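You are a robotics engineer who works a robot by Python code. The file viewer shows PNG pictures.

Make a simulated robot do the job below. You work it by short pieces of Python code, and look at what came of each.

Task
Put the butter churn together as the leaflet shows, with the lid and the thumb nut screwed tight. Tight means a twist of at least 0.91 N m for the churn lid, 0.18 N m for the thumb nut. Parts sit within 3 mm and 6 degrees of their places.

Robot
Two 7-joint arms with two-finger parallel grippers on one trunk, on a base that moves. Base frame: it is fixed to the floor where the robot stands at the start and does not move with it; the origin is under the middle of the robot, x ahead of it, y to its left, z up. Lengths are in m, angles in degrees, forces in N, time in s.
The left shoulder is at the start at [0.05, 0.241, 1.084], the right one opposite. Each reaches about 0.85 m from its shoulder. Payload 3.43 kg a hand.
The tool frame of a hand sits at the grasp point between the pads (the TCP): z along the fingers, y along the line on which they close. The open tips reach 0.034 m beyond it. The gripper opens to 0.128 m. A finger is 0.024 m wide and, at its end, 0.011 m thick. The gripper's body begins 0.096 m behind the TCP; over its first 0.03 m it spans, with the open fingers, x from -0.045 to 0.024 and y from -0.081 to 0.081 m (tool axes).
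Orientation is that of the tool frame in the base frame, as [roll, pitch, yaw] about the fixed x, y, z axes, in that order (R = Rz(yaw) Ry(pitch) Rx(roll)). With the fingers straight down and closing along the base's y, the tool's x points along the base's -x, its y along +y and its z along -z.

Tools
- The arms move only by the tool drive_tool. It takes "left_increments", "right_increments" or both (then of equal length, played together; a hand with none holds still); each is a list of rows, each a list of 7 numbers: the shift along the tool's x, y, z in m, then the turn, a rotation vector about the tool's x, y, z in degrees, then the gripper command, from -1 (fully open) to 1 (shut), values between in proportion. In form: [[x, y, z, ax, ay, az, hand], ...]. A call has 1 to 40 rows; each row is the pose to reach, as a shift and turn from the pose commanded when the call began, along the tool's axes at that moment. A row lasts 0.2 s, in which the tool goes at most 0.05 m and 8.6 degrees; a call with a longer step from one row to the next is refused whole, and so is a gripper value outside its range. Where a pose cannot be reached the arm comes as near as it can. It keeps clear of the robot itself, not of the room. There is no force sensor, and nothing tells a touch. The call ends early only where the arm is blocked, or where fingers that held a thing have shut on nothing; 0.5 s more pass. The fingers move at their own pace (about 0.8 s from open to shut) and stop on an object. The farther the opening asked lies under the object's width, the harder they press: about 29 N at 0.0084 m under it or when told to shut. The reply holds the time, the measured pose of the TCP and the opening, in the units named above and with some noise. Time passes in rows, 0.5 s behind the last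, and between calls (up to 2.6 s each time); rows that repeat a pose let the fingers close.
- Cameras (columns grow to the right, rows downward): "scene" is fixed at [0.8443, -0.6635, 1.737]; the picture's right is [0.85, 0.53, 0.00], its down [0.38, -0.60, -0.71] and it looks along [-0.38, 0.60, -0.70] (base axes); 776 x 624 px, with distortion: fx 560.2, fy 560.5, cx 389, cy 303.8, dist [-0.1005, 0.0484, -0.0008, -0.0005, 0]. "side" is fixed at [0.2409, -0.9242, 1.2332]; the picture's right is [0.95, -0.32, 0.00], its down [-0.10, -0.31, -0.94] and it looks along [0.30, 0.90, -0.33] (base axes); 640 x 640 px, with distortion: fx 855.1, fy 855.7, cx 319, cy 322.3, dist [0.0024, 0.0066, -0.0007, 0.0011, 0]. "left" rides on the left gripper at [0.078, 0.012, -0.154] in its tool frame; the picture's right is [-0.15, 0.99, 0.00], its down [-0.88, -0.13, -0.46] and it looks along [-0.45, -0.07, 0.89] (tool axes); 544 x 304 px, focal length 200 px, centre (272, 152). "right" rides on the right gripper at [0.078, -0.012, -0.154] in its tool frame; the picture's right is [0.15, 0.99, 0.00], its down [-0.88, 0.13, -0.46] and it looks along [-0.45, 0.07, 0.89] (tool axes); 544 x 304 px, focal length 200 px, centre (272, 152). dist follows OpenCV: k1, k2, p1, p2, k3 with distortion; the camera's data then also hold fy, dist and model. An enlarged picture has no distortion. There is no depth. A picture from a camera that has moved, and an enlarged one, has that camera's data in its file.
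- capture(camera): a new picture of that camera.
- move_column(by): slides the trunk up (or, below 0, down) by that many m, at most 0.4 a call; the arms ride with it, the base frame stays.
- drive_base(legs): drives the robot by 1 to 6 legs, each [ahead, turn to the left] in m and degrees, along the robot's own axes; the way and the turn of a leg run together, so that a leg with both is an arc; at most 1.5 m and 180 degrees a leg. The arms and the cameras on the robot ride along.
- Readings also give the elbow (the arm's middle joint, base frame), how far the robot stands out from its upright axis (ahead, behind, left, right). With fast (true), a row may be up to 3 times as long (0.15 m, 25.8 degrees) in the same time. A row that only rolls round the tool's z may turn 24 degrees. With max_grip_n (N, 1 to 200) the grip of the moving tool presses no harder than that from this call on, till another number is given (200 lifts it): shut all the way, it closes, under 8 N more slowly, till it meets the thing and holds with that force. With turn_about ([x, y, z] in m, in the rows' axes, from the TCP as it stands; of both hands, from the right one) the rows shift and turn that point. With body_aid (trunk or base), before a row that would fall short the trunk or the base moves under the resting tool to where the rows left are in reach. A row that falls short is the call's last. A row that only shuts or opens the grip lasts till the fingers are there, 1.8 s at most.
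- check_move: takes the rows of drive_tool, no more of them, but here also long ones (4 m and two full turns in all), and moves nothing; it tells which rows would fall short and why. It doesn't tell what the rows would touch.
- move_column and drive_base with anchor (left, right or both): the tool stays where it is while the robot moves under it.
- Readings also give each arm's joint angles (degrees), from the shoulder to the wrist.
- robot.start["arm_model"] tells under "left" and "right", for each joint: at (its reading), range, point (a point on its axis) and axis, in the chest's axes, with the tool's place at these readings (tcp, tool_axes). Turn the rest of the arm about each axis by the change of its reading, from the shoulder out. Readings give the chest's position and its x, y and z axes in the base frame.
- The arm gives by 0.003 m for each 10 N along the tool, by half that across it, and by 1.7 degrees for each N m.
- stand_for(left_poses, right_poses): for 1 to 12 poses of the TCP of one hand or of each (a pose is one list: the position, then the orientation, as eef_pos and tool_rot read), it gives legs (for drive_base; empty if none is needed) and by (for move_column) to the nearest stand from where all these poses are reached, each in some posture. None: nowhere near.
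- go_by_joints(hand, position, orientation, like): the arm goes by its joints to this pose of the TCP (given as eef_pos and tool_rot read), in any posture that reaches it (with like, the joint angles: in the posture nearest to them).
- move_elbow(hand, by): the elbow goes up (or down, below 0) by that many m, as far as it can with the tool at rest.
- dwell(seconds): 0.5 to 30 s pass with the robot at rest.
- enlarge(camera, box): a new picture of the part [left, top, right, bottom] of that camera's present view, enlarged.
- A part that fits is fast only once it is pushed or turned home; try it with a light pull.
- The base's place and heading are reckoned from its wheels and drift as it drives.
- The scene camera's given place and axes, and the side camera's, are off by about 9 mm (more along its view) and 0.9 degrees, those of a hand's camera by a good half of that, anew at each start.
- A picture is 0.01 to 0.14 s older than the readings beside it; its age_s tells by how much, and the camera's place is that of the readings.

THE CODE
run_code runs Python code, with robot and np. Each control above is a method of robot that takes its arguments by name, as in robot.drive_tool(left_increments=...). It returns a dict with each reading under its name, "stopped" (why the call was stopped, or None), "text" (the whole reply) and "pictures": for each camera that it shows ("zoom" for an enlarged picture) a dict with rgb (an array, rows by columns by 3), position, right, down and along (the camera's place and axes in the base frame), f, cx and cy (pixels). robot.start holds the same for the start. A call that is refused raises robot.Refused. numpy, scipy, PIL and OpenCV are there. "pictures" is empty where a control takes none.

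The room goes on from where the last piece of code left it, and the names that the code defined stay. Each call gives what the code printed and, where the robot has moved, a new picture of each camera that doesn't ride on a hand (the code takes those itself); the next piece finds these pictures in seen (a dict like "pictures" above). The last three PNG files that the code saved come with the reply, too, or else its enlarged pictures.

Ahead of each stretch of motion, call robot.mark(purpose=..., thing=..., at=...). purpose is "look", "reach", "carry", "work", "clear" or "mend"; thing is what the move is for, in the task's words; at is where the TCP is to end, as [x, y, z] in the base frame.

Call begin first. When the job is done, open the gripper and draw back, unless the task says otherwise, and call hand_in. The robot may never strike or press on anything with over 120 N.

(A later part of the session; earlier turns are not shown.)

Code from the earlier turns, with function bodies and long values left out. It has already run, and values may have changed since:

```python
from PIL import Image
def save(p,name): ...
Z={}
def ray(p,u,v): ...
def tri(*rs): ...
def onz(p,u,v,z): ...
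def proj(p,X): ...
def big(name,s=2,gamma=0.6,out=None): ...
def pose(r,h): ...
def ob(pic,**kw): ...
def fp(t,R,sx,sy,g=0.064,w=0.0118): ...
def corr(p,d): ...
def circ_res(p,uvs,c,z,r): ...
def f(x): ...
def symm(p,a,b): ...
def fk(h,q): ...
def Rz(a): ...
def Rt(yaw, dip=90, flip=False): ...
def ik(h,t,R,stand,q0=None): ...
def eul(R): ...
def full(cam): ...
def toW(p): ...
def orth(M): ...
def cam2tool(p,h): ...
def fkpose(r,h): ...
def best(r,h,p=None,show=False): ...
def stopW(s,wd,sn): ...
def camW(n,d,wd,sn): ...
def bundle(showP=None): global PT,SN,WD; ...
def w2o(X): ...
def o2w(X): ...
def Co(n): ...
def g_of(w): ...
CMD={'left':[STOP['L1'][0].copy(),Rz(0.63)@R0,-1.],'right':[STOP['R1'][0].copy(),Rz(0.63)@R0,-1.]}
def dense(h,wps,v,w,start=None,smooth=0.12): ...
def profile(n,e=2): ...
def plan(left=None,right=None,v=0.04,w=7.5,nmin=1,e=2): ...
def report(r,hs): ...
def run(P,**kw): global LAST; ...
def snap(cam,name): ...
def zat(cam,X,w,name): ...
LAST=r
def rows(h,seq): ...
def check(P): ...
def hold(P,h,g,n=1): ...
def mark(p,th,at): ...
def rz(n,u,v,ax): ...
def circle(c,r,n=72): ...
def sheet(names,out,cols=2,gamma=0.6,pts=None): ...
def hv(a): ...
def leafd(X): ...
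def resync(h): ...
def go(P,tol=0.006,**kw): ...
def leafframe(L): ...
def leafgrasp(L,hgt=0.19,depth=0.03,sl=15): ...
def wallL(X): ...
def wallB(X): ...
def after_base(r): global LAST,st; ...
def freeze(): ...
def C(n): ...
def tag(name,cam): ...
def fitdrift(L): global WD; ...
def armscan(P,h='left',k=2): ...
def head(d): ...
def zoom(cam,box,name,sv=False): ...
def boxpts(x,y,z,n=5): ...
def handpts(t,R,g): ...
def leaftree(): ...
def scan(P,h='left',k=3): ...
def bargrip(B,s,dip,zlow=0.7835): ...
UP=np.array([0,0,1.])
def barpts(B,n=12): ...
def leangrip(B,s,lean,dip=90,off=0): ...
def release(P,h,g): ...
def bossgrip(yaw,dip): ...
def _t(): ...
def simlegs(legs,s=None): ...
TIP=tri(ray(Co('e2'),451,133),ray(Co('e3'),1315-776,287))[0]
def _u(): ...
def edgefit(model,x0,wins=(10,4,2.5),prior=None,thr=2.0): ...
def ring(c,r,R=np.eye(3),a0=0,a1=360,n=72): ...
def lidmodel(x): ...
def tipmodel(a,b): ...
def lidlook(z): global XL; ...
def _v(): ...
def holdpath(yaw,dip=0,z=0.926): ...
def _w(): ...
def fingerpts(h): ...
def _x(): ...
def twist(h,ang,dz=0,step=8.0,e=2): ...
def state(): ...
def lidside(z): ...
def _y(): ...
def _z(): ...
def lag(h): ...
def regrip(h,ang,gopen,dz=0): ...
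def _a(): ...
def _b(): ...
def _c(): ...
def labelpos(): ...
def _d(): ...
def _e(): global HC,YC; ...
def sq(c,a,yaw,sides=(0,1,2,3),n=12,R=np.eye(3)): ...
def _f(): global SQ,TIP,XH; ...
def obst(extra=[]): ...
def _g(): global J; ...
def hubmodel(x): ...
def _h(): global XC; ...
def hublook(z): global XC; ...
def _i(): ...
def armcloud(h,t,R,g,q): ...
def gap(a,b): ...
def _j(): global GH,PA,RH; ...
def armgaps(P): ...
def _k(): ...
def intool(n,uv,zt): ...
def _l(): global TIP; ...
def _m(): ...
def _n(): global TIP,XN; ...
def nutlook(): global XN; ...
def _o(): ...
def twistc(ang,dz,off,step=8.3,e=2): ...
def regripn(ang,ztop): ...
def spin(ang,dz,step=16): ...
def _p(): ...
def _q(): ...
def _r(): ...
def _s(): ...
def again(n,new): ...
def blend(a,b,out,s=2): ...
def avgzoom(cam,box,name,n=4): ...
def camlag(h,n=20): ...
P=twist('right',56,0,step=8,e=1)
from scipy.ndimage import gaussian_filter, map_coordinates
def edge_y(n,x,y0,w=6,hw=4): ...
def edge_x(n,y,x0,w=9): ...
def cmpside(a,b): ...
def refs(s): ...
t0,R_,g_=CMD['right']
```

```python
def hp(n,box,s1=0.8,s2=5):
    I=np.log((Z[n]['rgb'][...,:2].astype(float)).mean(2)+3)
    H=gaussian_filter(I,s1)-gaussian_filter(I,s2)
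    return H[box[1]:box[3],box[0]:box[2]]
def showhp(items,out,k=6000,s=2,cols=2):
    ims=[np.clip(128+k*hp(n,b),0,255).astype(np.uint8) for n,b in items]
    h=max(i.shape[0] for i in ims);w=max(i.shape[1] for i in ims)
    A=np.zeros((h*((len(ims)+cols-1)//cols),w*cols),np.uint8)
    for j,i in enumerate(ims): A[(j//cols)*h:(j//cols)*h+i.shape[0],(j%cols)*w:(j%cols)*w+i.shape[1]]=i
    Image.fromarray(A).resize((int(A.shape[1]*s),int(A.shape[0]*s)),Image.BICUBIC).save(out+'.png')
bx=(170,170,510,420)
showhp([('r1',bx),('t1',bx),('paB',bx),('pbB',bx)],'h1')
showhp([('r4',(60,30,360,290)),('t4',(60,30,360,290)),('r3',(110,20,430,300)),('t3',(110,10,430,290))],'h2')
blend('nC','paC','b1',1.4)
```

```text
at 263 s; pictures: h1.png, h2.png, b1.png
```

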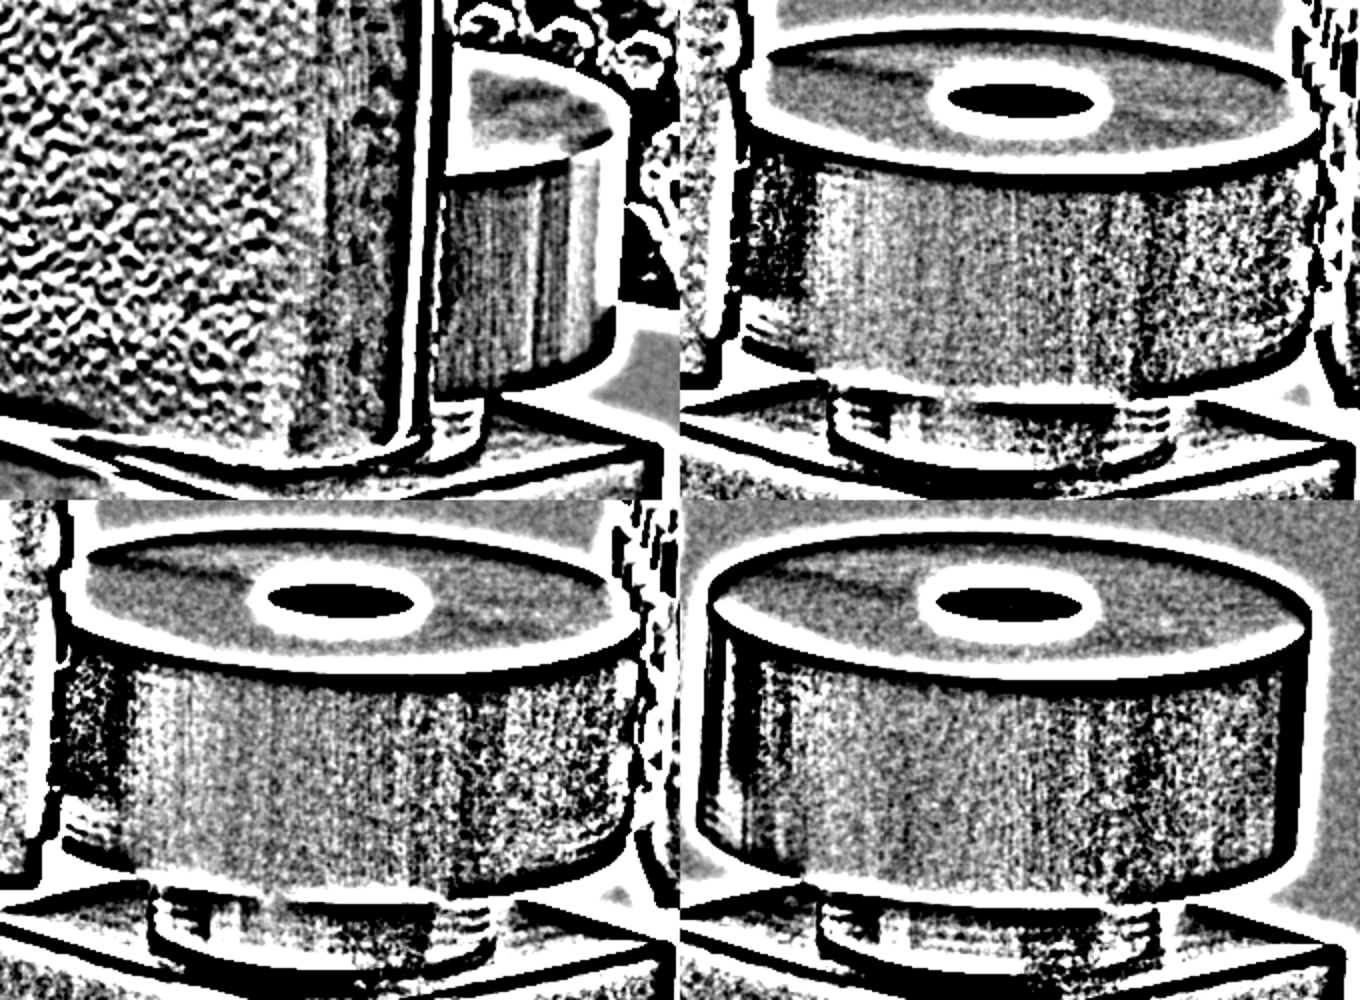

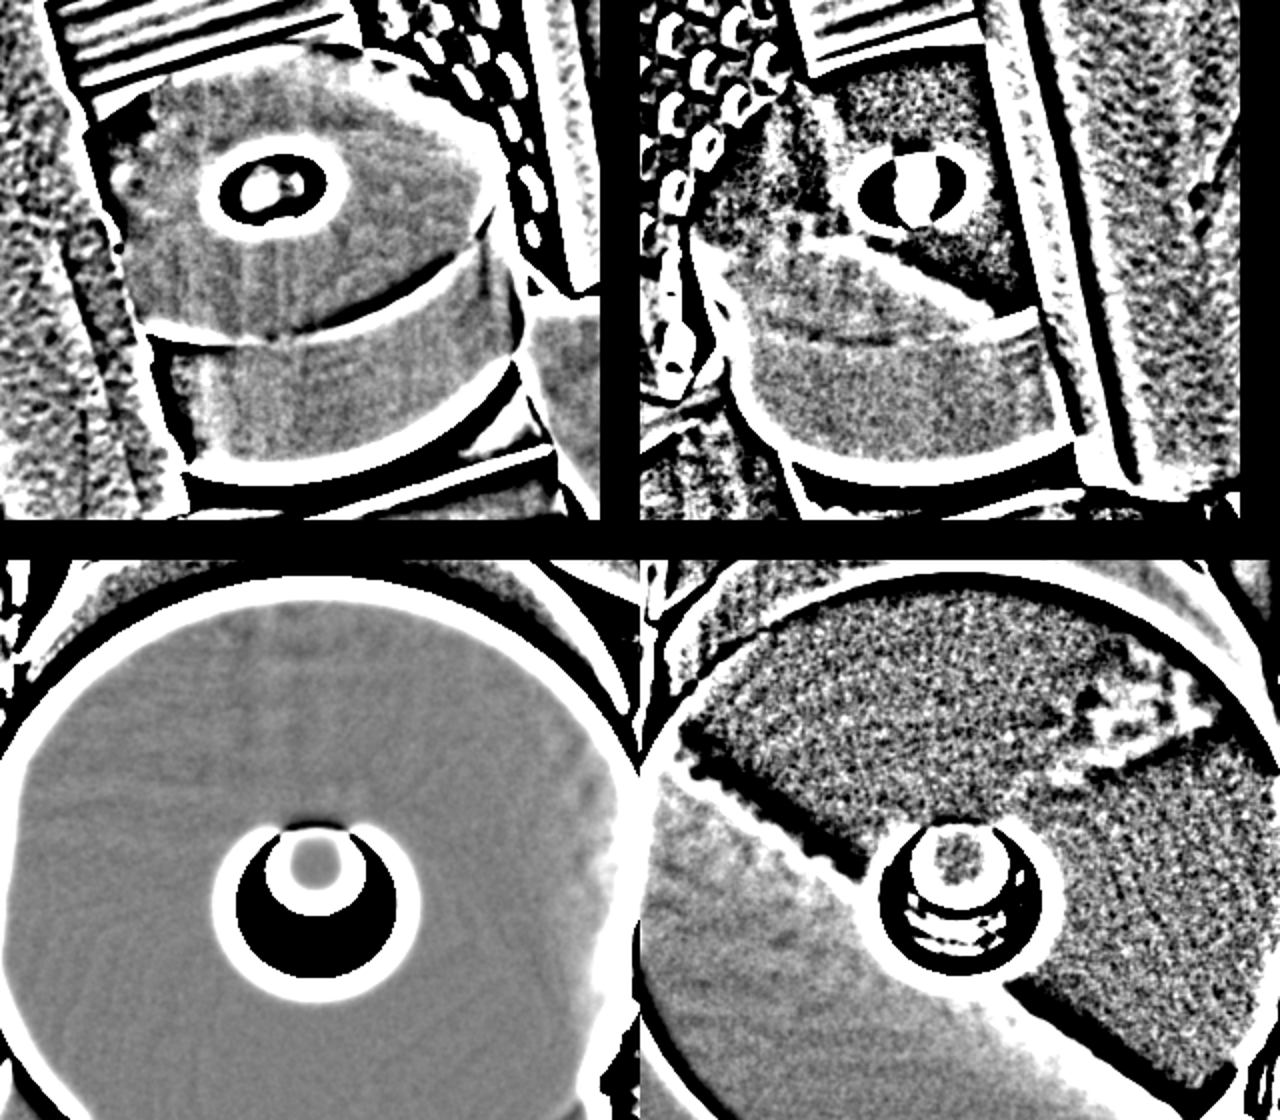

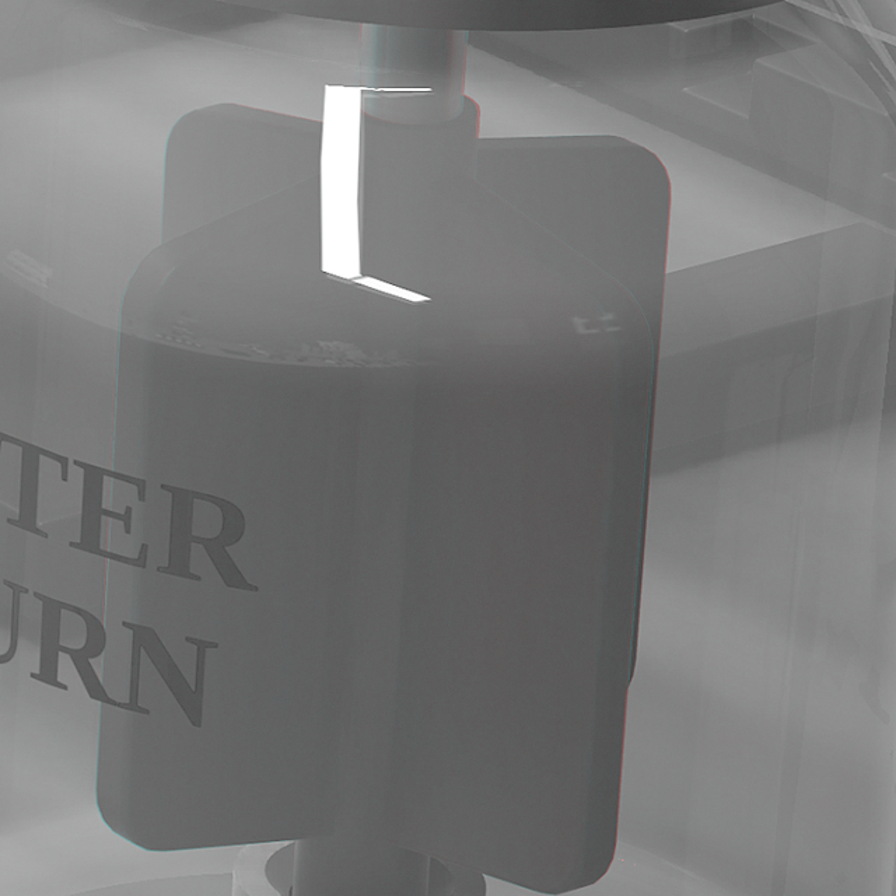

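```python
avgzoom('side',[480,235,540,295],'u1',6);avgzoom('side',[492,243,532,283],'u2',6);avgzoom('side',[487,238,537,288],'u3',6)
avgzoom('scene',[458,395,502,430],'u4',4);avgzoom('left',[235,92,290,123],'u5',4)
showhp([('u1',(0,100,640,500)),('u2',(0,100,640,500)),('u3',(0,100,640,500)),('u4',(70,100,710,500))],'h1',s=1.3)
```

```text
at 263 s; pictures: h1.png
```

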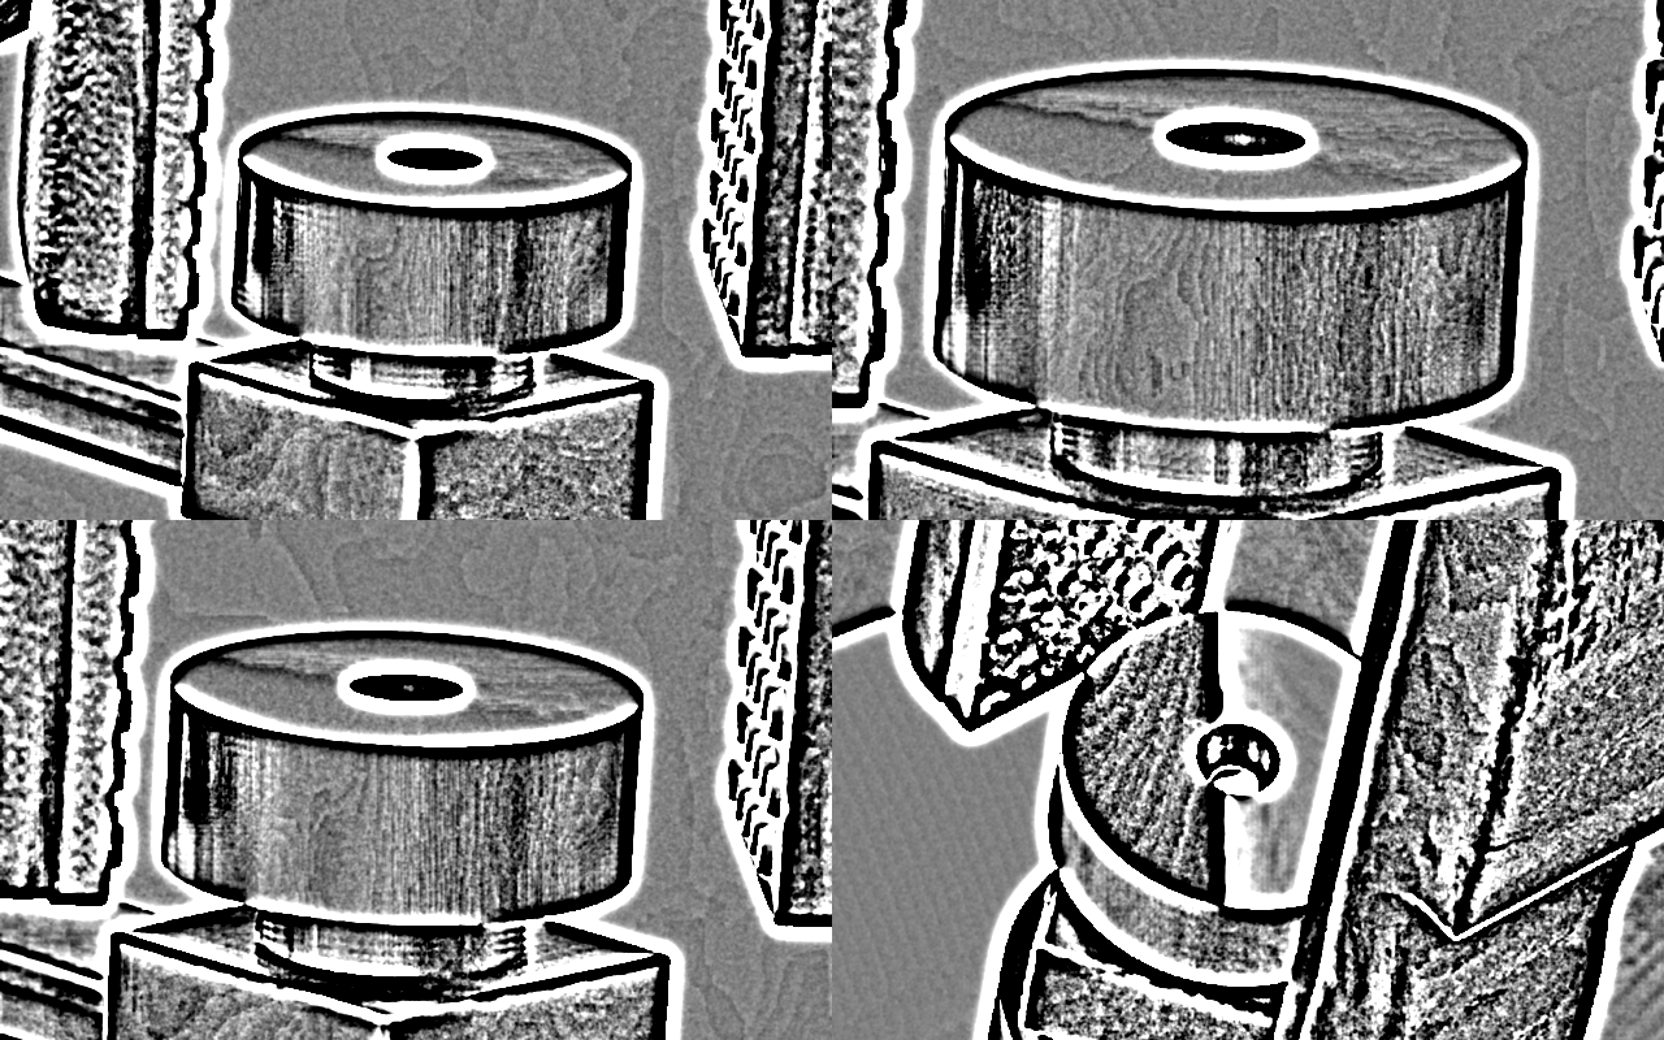

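```python
cmpside('r1','u1')
avgzoom('right',[250,120,296,146],'u6',6)
def fitnut(n):
    c0=np.r_[TIP[:2],1.0112]
    # start from the hole's centre given by hand
    u=HOLE[n];p=Co(n)
    d=p['along']+p['right']*(u[0]-p['cx'])/p['f']+p['down']*(u[1]-p['cy'])/p['f']
    c=p['position']+d*(1.0112-p['position'][2])/d[2]
    x=edgefit(lambda x:[(n,*ring(np.r_[x[:2],1.0112],x[2],n=180))],[c[0],c[1],0.014],wins=(6,3,2))
    return x
HOLE={'r2':(385,281),'t2':(392,284),'u4':(383,286),'r3':(268,193),'t3':(270,180),'r4':(196,125),'t4':(196,125)}
NF={n:fitnut(n) for n in HOLE};print(NF)
def rimprof(n,x):
    Pn,Qn=ring(np.r_[x[:2],1.0112],x[2],n=1440);p=Co(n);a=proj(p,Pn);d=proj(p,Qn)-a;nn=np.c_[-d[:,1],d[:,0]]/np.linalg.norm(d,axis=1)[:,None]
    im=gaussian_filter(Z[n]['rgb'].astype(float),(0.8,0.8,0));s=np.arange(-3,3.01,0.05);U=a[:,None]+nn[:,None]*s[None,:,None]
    V=np.stack([map_coordinates(im[...,c],[U[...,1]-0.5,U[...,0]-0.5],order=3,mode='nearest') for c in range(3)],-1)
    G=np.linalg.norm(V[:,2:]-V[:,:-2],axis=2)**4
    return (G*s[1:-1]).sum(1)/(G.sum(1)+1e-9),G.max(1)**.25
import scipy.ndimage as ndi
def facets():
    ang=np.radians(np.arange(1440)/4)
    for n in NF:
        e,g=rimprof(n,NF[n]);h=e-ndi.gaussian_filter1d(e,24,mode='wrap');ok=ndi.minimum_filter1d(((g>1.0)&(abs(h)<0.6)).astype(int),21,mode='wrap')>0
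        sp={k:(h*ok*np.exp(-1j*k*ang)).sum()/max(ok.sum(),1)*2 for k in range(16,140)}
        ks=sorted(sp,key=lambda k:-abs(sp[k]))[:4];print(n,ok.sum(),[(k,round(abs(sp[k]),3),round(np.degrees(np.angle(sp[k]))/k,2)) for k in ks])
facets()
```

```text
dx hub 1.2000000000002728
hub_backtop [1.4  1.25 1.35] at [np.float64(379.5), np.float64(384.0), np.float64(388.5)]
hub_frontbot [1.1  1.2  1.35] at [np.float64(523.6), np.float64(518.9), np.float64(514.2)]
hub_leftbot [1.05 1.   1.2 ] at [np.float64(499.5), np.float64(506.0), np.float64(512.5)]
hub_fronttop [0.95 1.25 1.25] at [np.float64(407.9), np.float64(401.2), np.float64(394.8)]
nut_fronttop [1.45 1.4  1.45 1.25 1.5 ] at [np.float64(256.2), np.float64(254.5), np.float64(251.2), np.float64(247.7), np.float64(242.0)]
nut_frontbot [1.3  1.25 1.15] at [np.float64(365.8), np.float64(362.2), np.float64(357.0)]
nut_backtop [-1.05  0.8   1.1   1.15] at [np.float64(194.9), np.float64(196.1), np.float64(199.6), np.float64(204.3)]
n 141 inliers 134
n 94 inliers 85
n 127 inliers 120
n 114 inliers 106
n 129 inliers 110
n 126 inliers 114
n 111 inliers 103
{'r2': array([ 0.7113, -0.1898,  0.014 ]), 't2': array([ 0.7121, -0.1898,  0.0139]), 'u4': array([ 0.7112, -0.1902,  0.0139]), 'r3': array([ 0.7108, -0.1886,  0.014 ]), 't3': array([ 0.7129, -0.188 ,  0.0139]), 'r4': array([ 0.7112, -0.189 ,  0.014 ]), 't4': array([ 0.7113, -0.1886,  0.014 ])}
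r2 871 [(48, np.float64(0.091), np.float64(3.1)), (46, np.float64(0.067), np.float64(0.6)), (43, np.float64(0.051), np.float64(1.54)), (19, np.float64(0.048), np.float64(-0.92))]
t2 285 [(46, np.float64(0.111), np.float64(-1.25)), (49, np.float64(0.107), np.float64(-1.67)), (48, np.float64(0.095), np.float64(3.14)), (47, np.float64(0.082), np.float64(1.42))]
u4 620 [(48, np.float64(0.098), np.float64(3.33)), (47, np.float64(0.067), np.float64(-0.44)), (19, np.float64(0.065), np.float64(-1.32)), (20, np.float64(0.062), np.float64(8.69))]
r3 630 [(48, np.float64(0.142), np.float64(3.23)), (47, np.float64(0.112), np.float64(2.39)), (49, np.float64(0.08), np.float64(-3.46)), (44, np.float64(0.055), np.float64(1.61))]
t3 526 [(48, np.float64(0.103), np.float64(-3.74)), (50, np.float64(0.093), np.float64(2.68)), (51, np.float64(0.071), np.float64(-2.75)), (52, np.float64(0.056), np.float64(1.01))]
r4 65 [(16, np.float64(0.243), np.float64(1.01)), (19, np.float64(0.24), np.float64(-8.61)), (22, np.float64(0.231), np.float64(0.74)), (20, np.float64(0.221), np.float64(1.18))]
t4 192 [(25, np.float64(0.102), np.float64(1.97)), (24, np.float64(0.1), np.float64(0.02)), (17, np.float64(0.09), np.float64(-2.01)), (16, np.float64(0.072), np.float64(-4.36))]
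at 263 s; pictures: 1083_zoom.png, 1084_zoom.png, 1085_zoom.png
```

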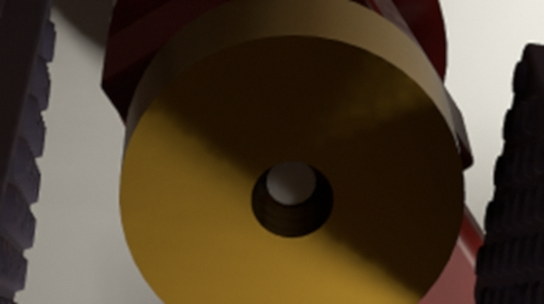

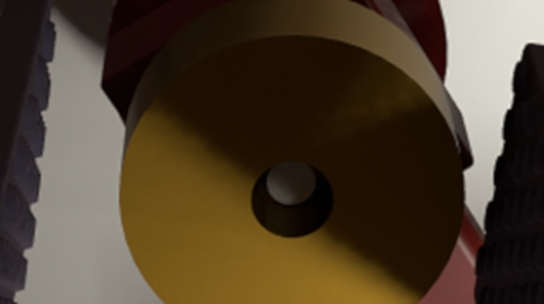

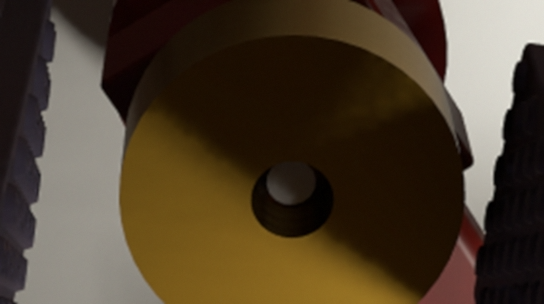

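```python
def exitplan():
    tr,Rr,_=CMD['right'];tl,Rl,_=CMD['left']
    P=plan(right=[(tr+UP*0.035,None,g_of(0.04)),(tr+np.array([-0.015,-0.025,0.065]),None,g_of(0.07)),(np.array([0.64,-0.31,1.115]),None,-1)],
           left=[(tl+np.array([0,0.025,0.03]),None,g_of(0.06)),(tl+np.array([-0.005,0.04,0.065]),None,g_of(0.09)),(np.array([0.65,-0.05,1.135]),None,-1)],v=0.025)
    return release(P,'left',g_of(0.055))
PX=exitplan()
for h in PX:
    print(h);print(np.array([np.r_[s[0],s[2]] for s in PX[h]]).round(3))
print(scan(PX));print(check(PX));armgaps(PX)
```

```text
left
[[ 0.691 -0.1    1.029  0.141]
 [ 0.691 -0.095  1.034  0.141]
 [ 0.691 -0.086  1.043  0.141]
 [ 0.691 -0.077  1.057  0.141]
 [ 0.69  -0.069  1.071 -0.096]
 [ 0.688 -0.063  1.086 -0.289]
 [ 0.684 -0.058  1.101 -0.494]
 [ 0.675 -0.054  1.114 -0.677]
 [ 0.663 -0.051  1.125 -0.844]
 [ 0.654 -0.05   1.132 -0.949]
 [ 0.65  -0.05   1.135 -1.   ]]
right
[[ 0.713 -0.19   1.034  0.406]
 [ 0.713 -0.19   1.044  0.399]
 [ 0.713 -0.19   1.062  0.382]
 [ 0.709 -0.196  1.084  0.19 ]
 [ 0.7   -0.212  1.098 -0.043]
 [ 0.688 -0.231  1.105 -0.273]
 [ 0.676 -0.251  1.11  -0.476]
 [ 0.664 -0.27   1.113 -0.664]
 [ 0.652 -0.29   1.114 -0.838]
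 [ 0.644 -0.303  1.115 -0.947]
 [ 0.64  -0.31   1.115 -1.   ]]
[ 0.691 -0.095  1.034] [ 72.  15. -67.  76. -69.  52. -47.] 0.0 [0.504 0.346 1.073] [0.177 0.134 0.129 0.643 0.234]
[ 0.69  -0.069  1.071] [ 75.  19. -64.  79. -67.  55. -44.] 0.0 [0.503 0.365 1.089] [0.17  0.139 0.129 0.625 0.228]
[ 0.675 -0.054  1.114] [ 79.  22. -63.  84. -66.  57. -39.] 0.0 [0.501 0.382 1.11 ] [0.183 0.171 0.133 0.608 0.24 ]
[ 0.65  -0.05   1.135] [ 81.  25. -63.  90. -66.  56. -33.] 0.0 [0.497 0.397 1.121] [0.198 0.198 0.134 0.592 0.263]
min gaps leaflet(hand,wrist,forearm) wallL wallB [0.17  0.133 0.128 0.592 0.228]
0.12828387277245173
11 rows: every row is in reach
True
arm gaps [0.034, 0.033, 0.029, 0.039, 0.058, 0.078, 0.099, 0.121, 0.143, 0.157, 0.165]
jar gaps [0.008, 0.016, 0.026, 0.048, 0.064, 0.079, 0.096, 0.114, 0.131, 0.143, 0.149]
at 263 s; pictures: scene, side
```

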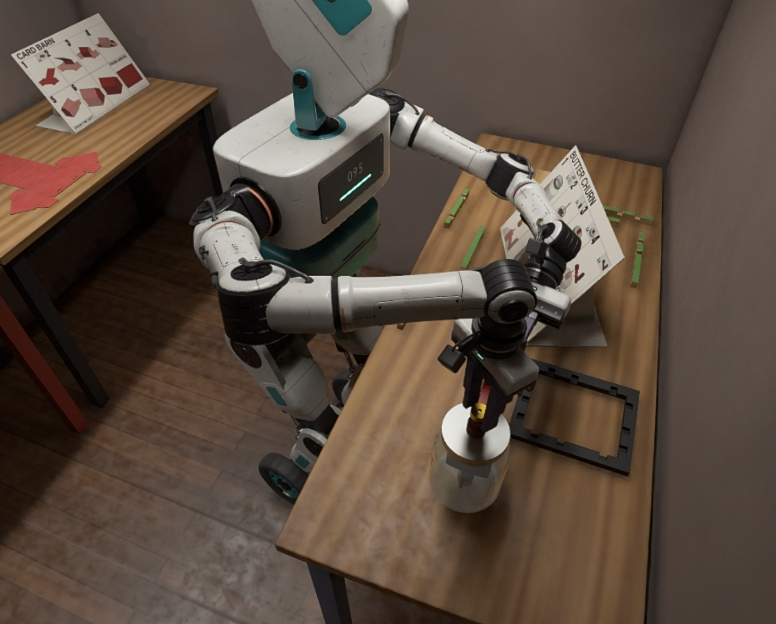

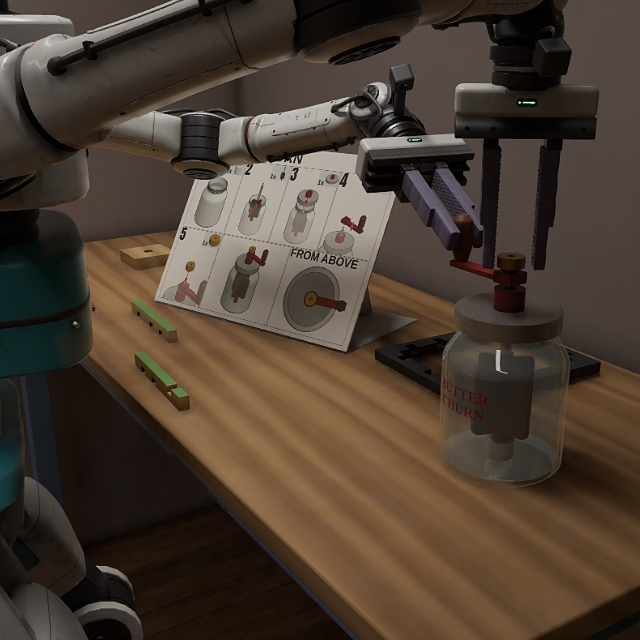

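```python
def bothgaps(P):
    return [round(gap(armcloud('right',*r,LAST['right_joint angles']),armcloud('left',*l,LAST['left_joint angles'])),3) for l,r in zip(P['left'],P['right'])]
gg=bothgaps(PX);print(gg);assert min(gg)>0.02
mark('clear','thumb nut and crank of the butter churn',PX['right'][-1][0])
go(PX)
state()
zoom('side',[400,200,620,500],'f1');zat('scene',np.r_[TIP[:2],0.93],190,'f2');zoom('side',[480,235,540,295],'f3');zoom('side',[145,130,405,370],'f4')
sheet(['f1','f2','f3','f4'],'s9',cols=2)
cmpside('r1','f3')
```

```text
[0.041, 0.045, 0.049, 0.056, 0.075, 0.097, 0.12, 0.14, 0.158, 0.167, 0.171]
left from [ 0.6909 -0.0999  1.0294] to [ 0.65  -0.05   1.135] length 0.134
right from [ 0.7127 -0.1903  1.0345] to [ 0.64  -0.31   1.115] length 0.19
11 rows: every row is in reach
t 266.5 stopped None chest [0.1672, 0.0374, 1.1572]
left at [ 0.6503 -0.0487  1.1348] err mm [ 0.3  1.3 -0.2] rot err [ 0.07 -0.05 -0.14] open 0.128 q [80.6, 24.5, -62.4, 90.0, -66.8, 56.2, -33.1] elbow [0.4981, 0.393, 1.119]
right at [ 0.6393 -0.31    1.1146] err mm [-0.7  0.  -0.4] rot err [ 0.26 -0.1   0.01] open 0.1273 q [126.8, 55.4, -107.2, 86.2, -70.2, 104.7, 147.1] elbow [0.3843, -0.4476, 1.2662]
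  left z 1.1348 err mm [ 0.3  1.3 -0.2] rot err [ 0.07 -0.05 -0.14] open 0.128 q7 -33.1
  right z 1.1146 err mm [-0.7  0.  -0.4] rot err [ 0.26 -0.1   0.01] open 0.1273 q7 147.1
dx hub 2.5000000000005684
hub_backtop [-1.7 -1.9 -2. ] at [np.float64(379.5), np.float64(384.0), np.float64(388.5)]
hub_frontbot [-2.45 -2.35 -2.15] at [np.float64(523.6), np.float64(518.9), np.float64(514.2)]
hub_leftbot [-2.75 -2.95 -3.05] at [np.float64(499.5), np.float64(506.0), np.float64(512.5)]
hub_fronttop [-2.8  -2.25 -2.1 ] at [np.float64(407.9), np.float64(401.2), np.float64(394.8)]
nut_fronttop [-2.9  -2.95 -2.85 -2.8  -2.5 ] at [np.float64(256.2), np.float64(254.5), np.float64(251.2), np.float64(247.7), np.float64(242.0)]
nut_frontbot [-2.85 -2.8  -2.8 ] at [np.float64(365.8), np.float64(362.2), np.float64(357.0)]
nut_backtop [-4.2  -2.45 -2.2  -2.3 ] at [np.float64(194.9), np.float64(196.1), np.float64(199.6), np.float64(204.3)]
at 267 s; pictures: scene, side, s9.png
```

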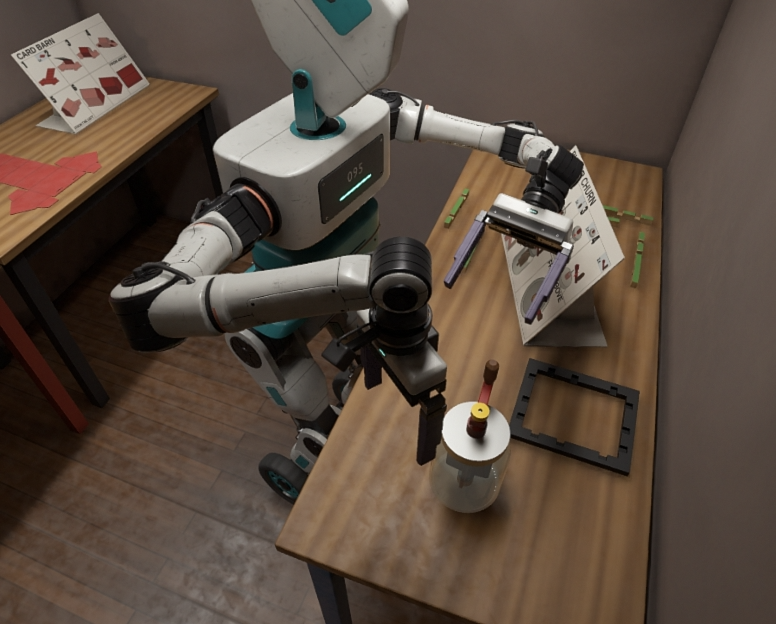

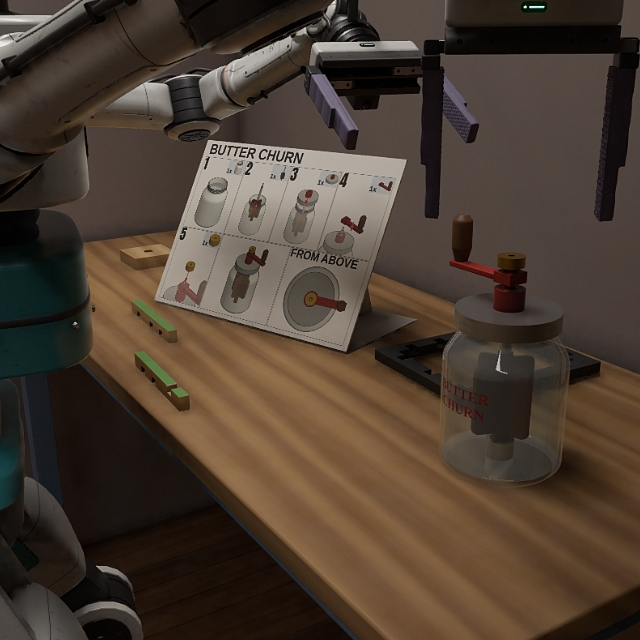

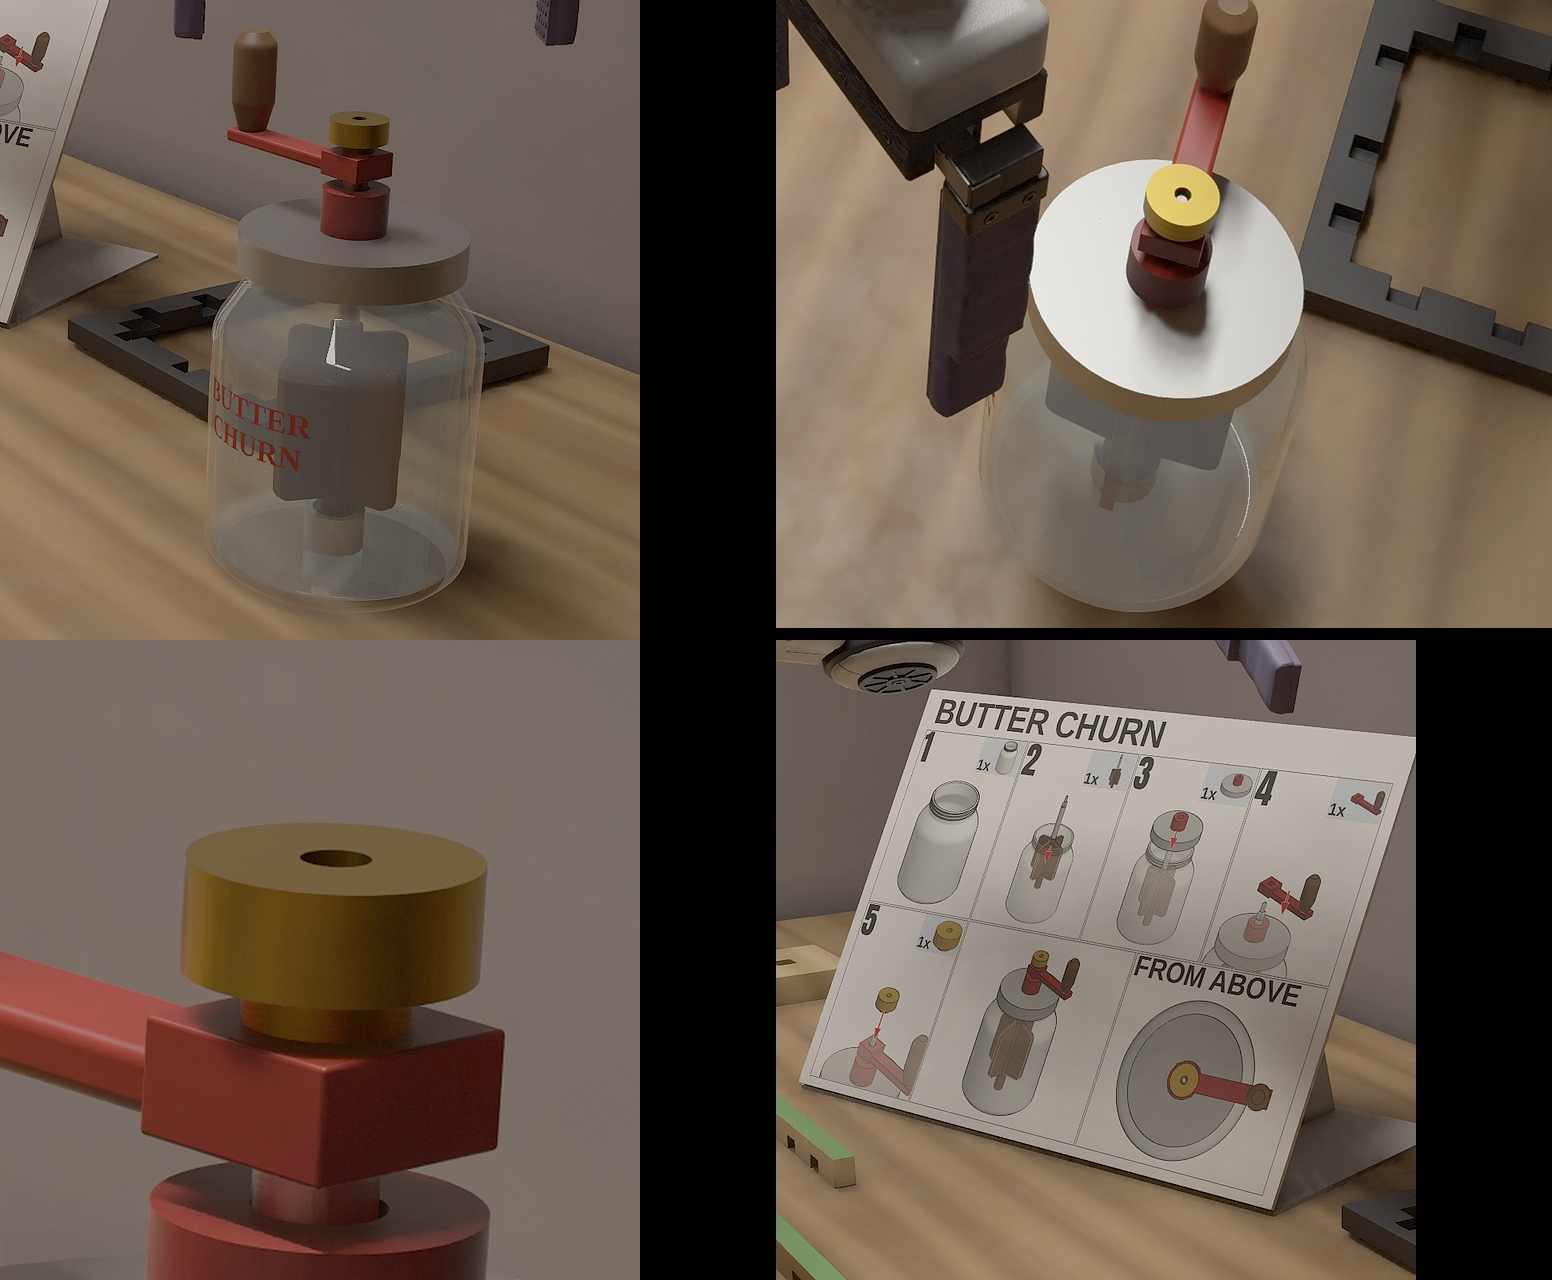

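```python
for c in ('scene','side'):
    Z['st_'+c]=robot.start['pictures'][c];Z['en_'+c]=full(c)
blend('st_scene','en_scene','b1',1.7);blend('st_side','en_side','b2',1.5)
zoom('side',[212,240,284,316],'g1');zoom('side',[465,415,540,490],'g2')
sheet(['g1','g2'],'s9',cols=2)
```

```text
at 267 s; pictures: b1.png, b2.png, s9.png
```

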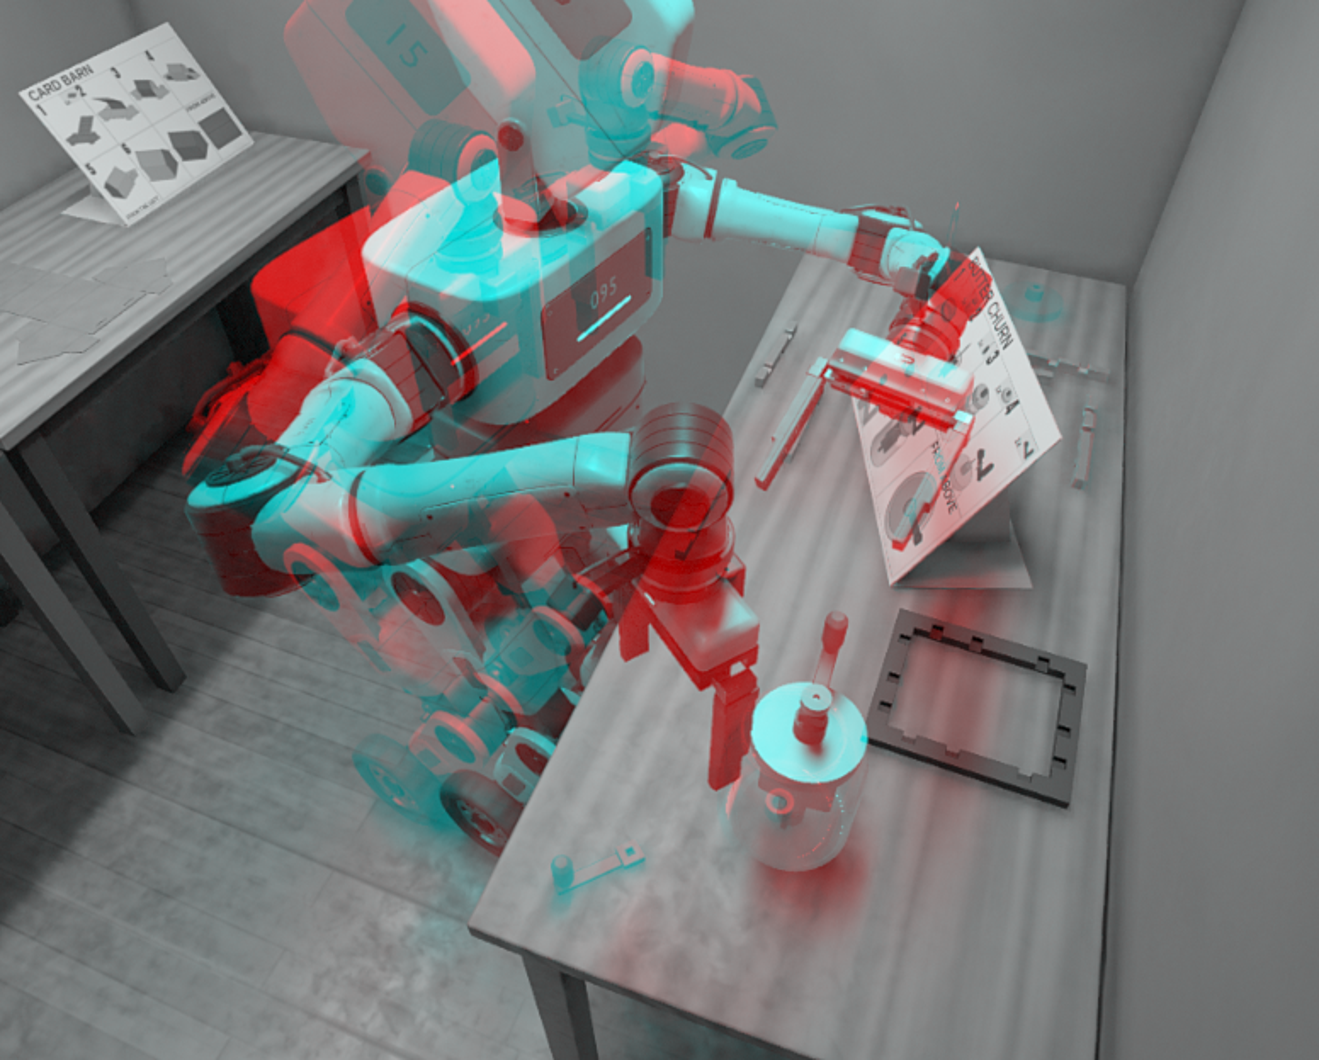

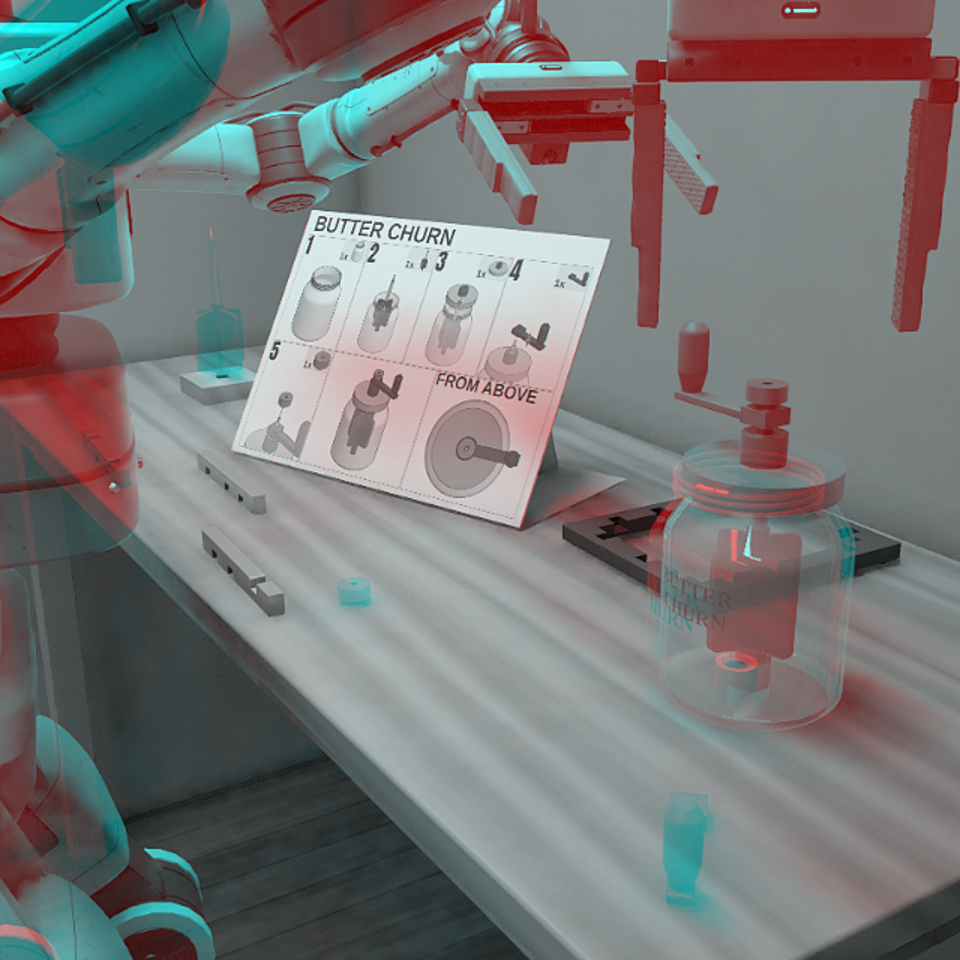

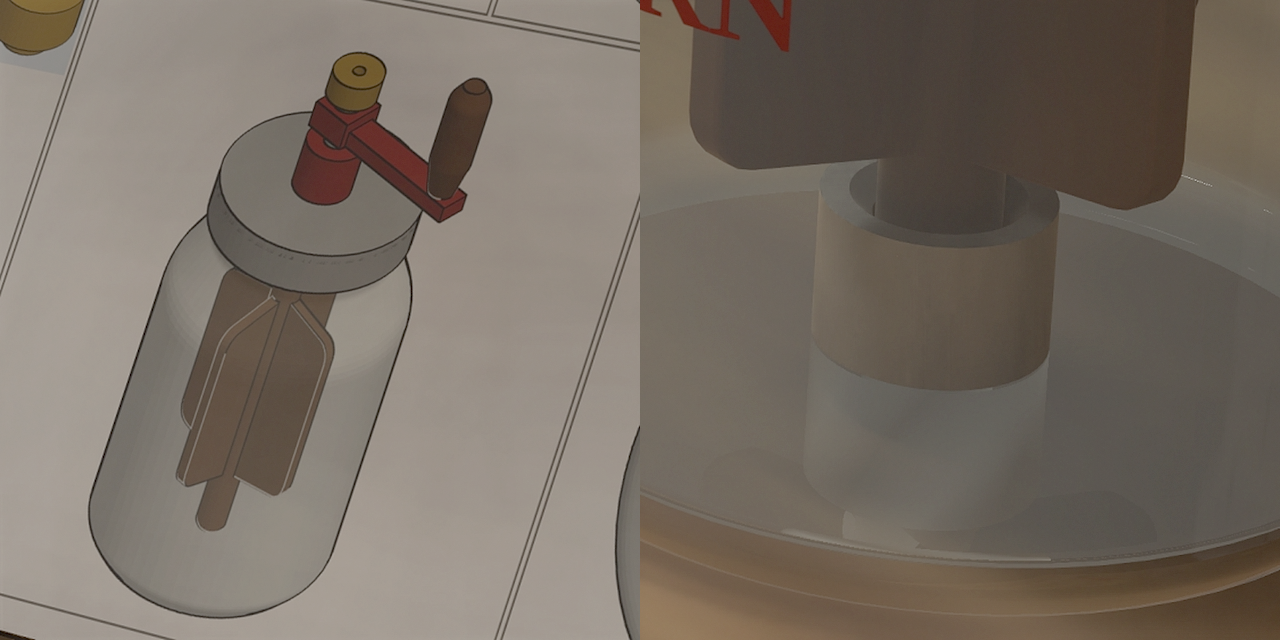

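Request:
hand_in()

```text
Handed in.
```

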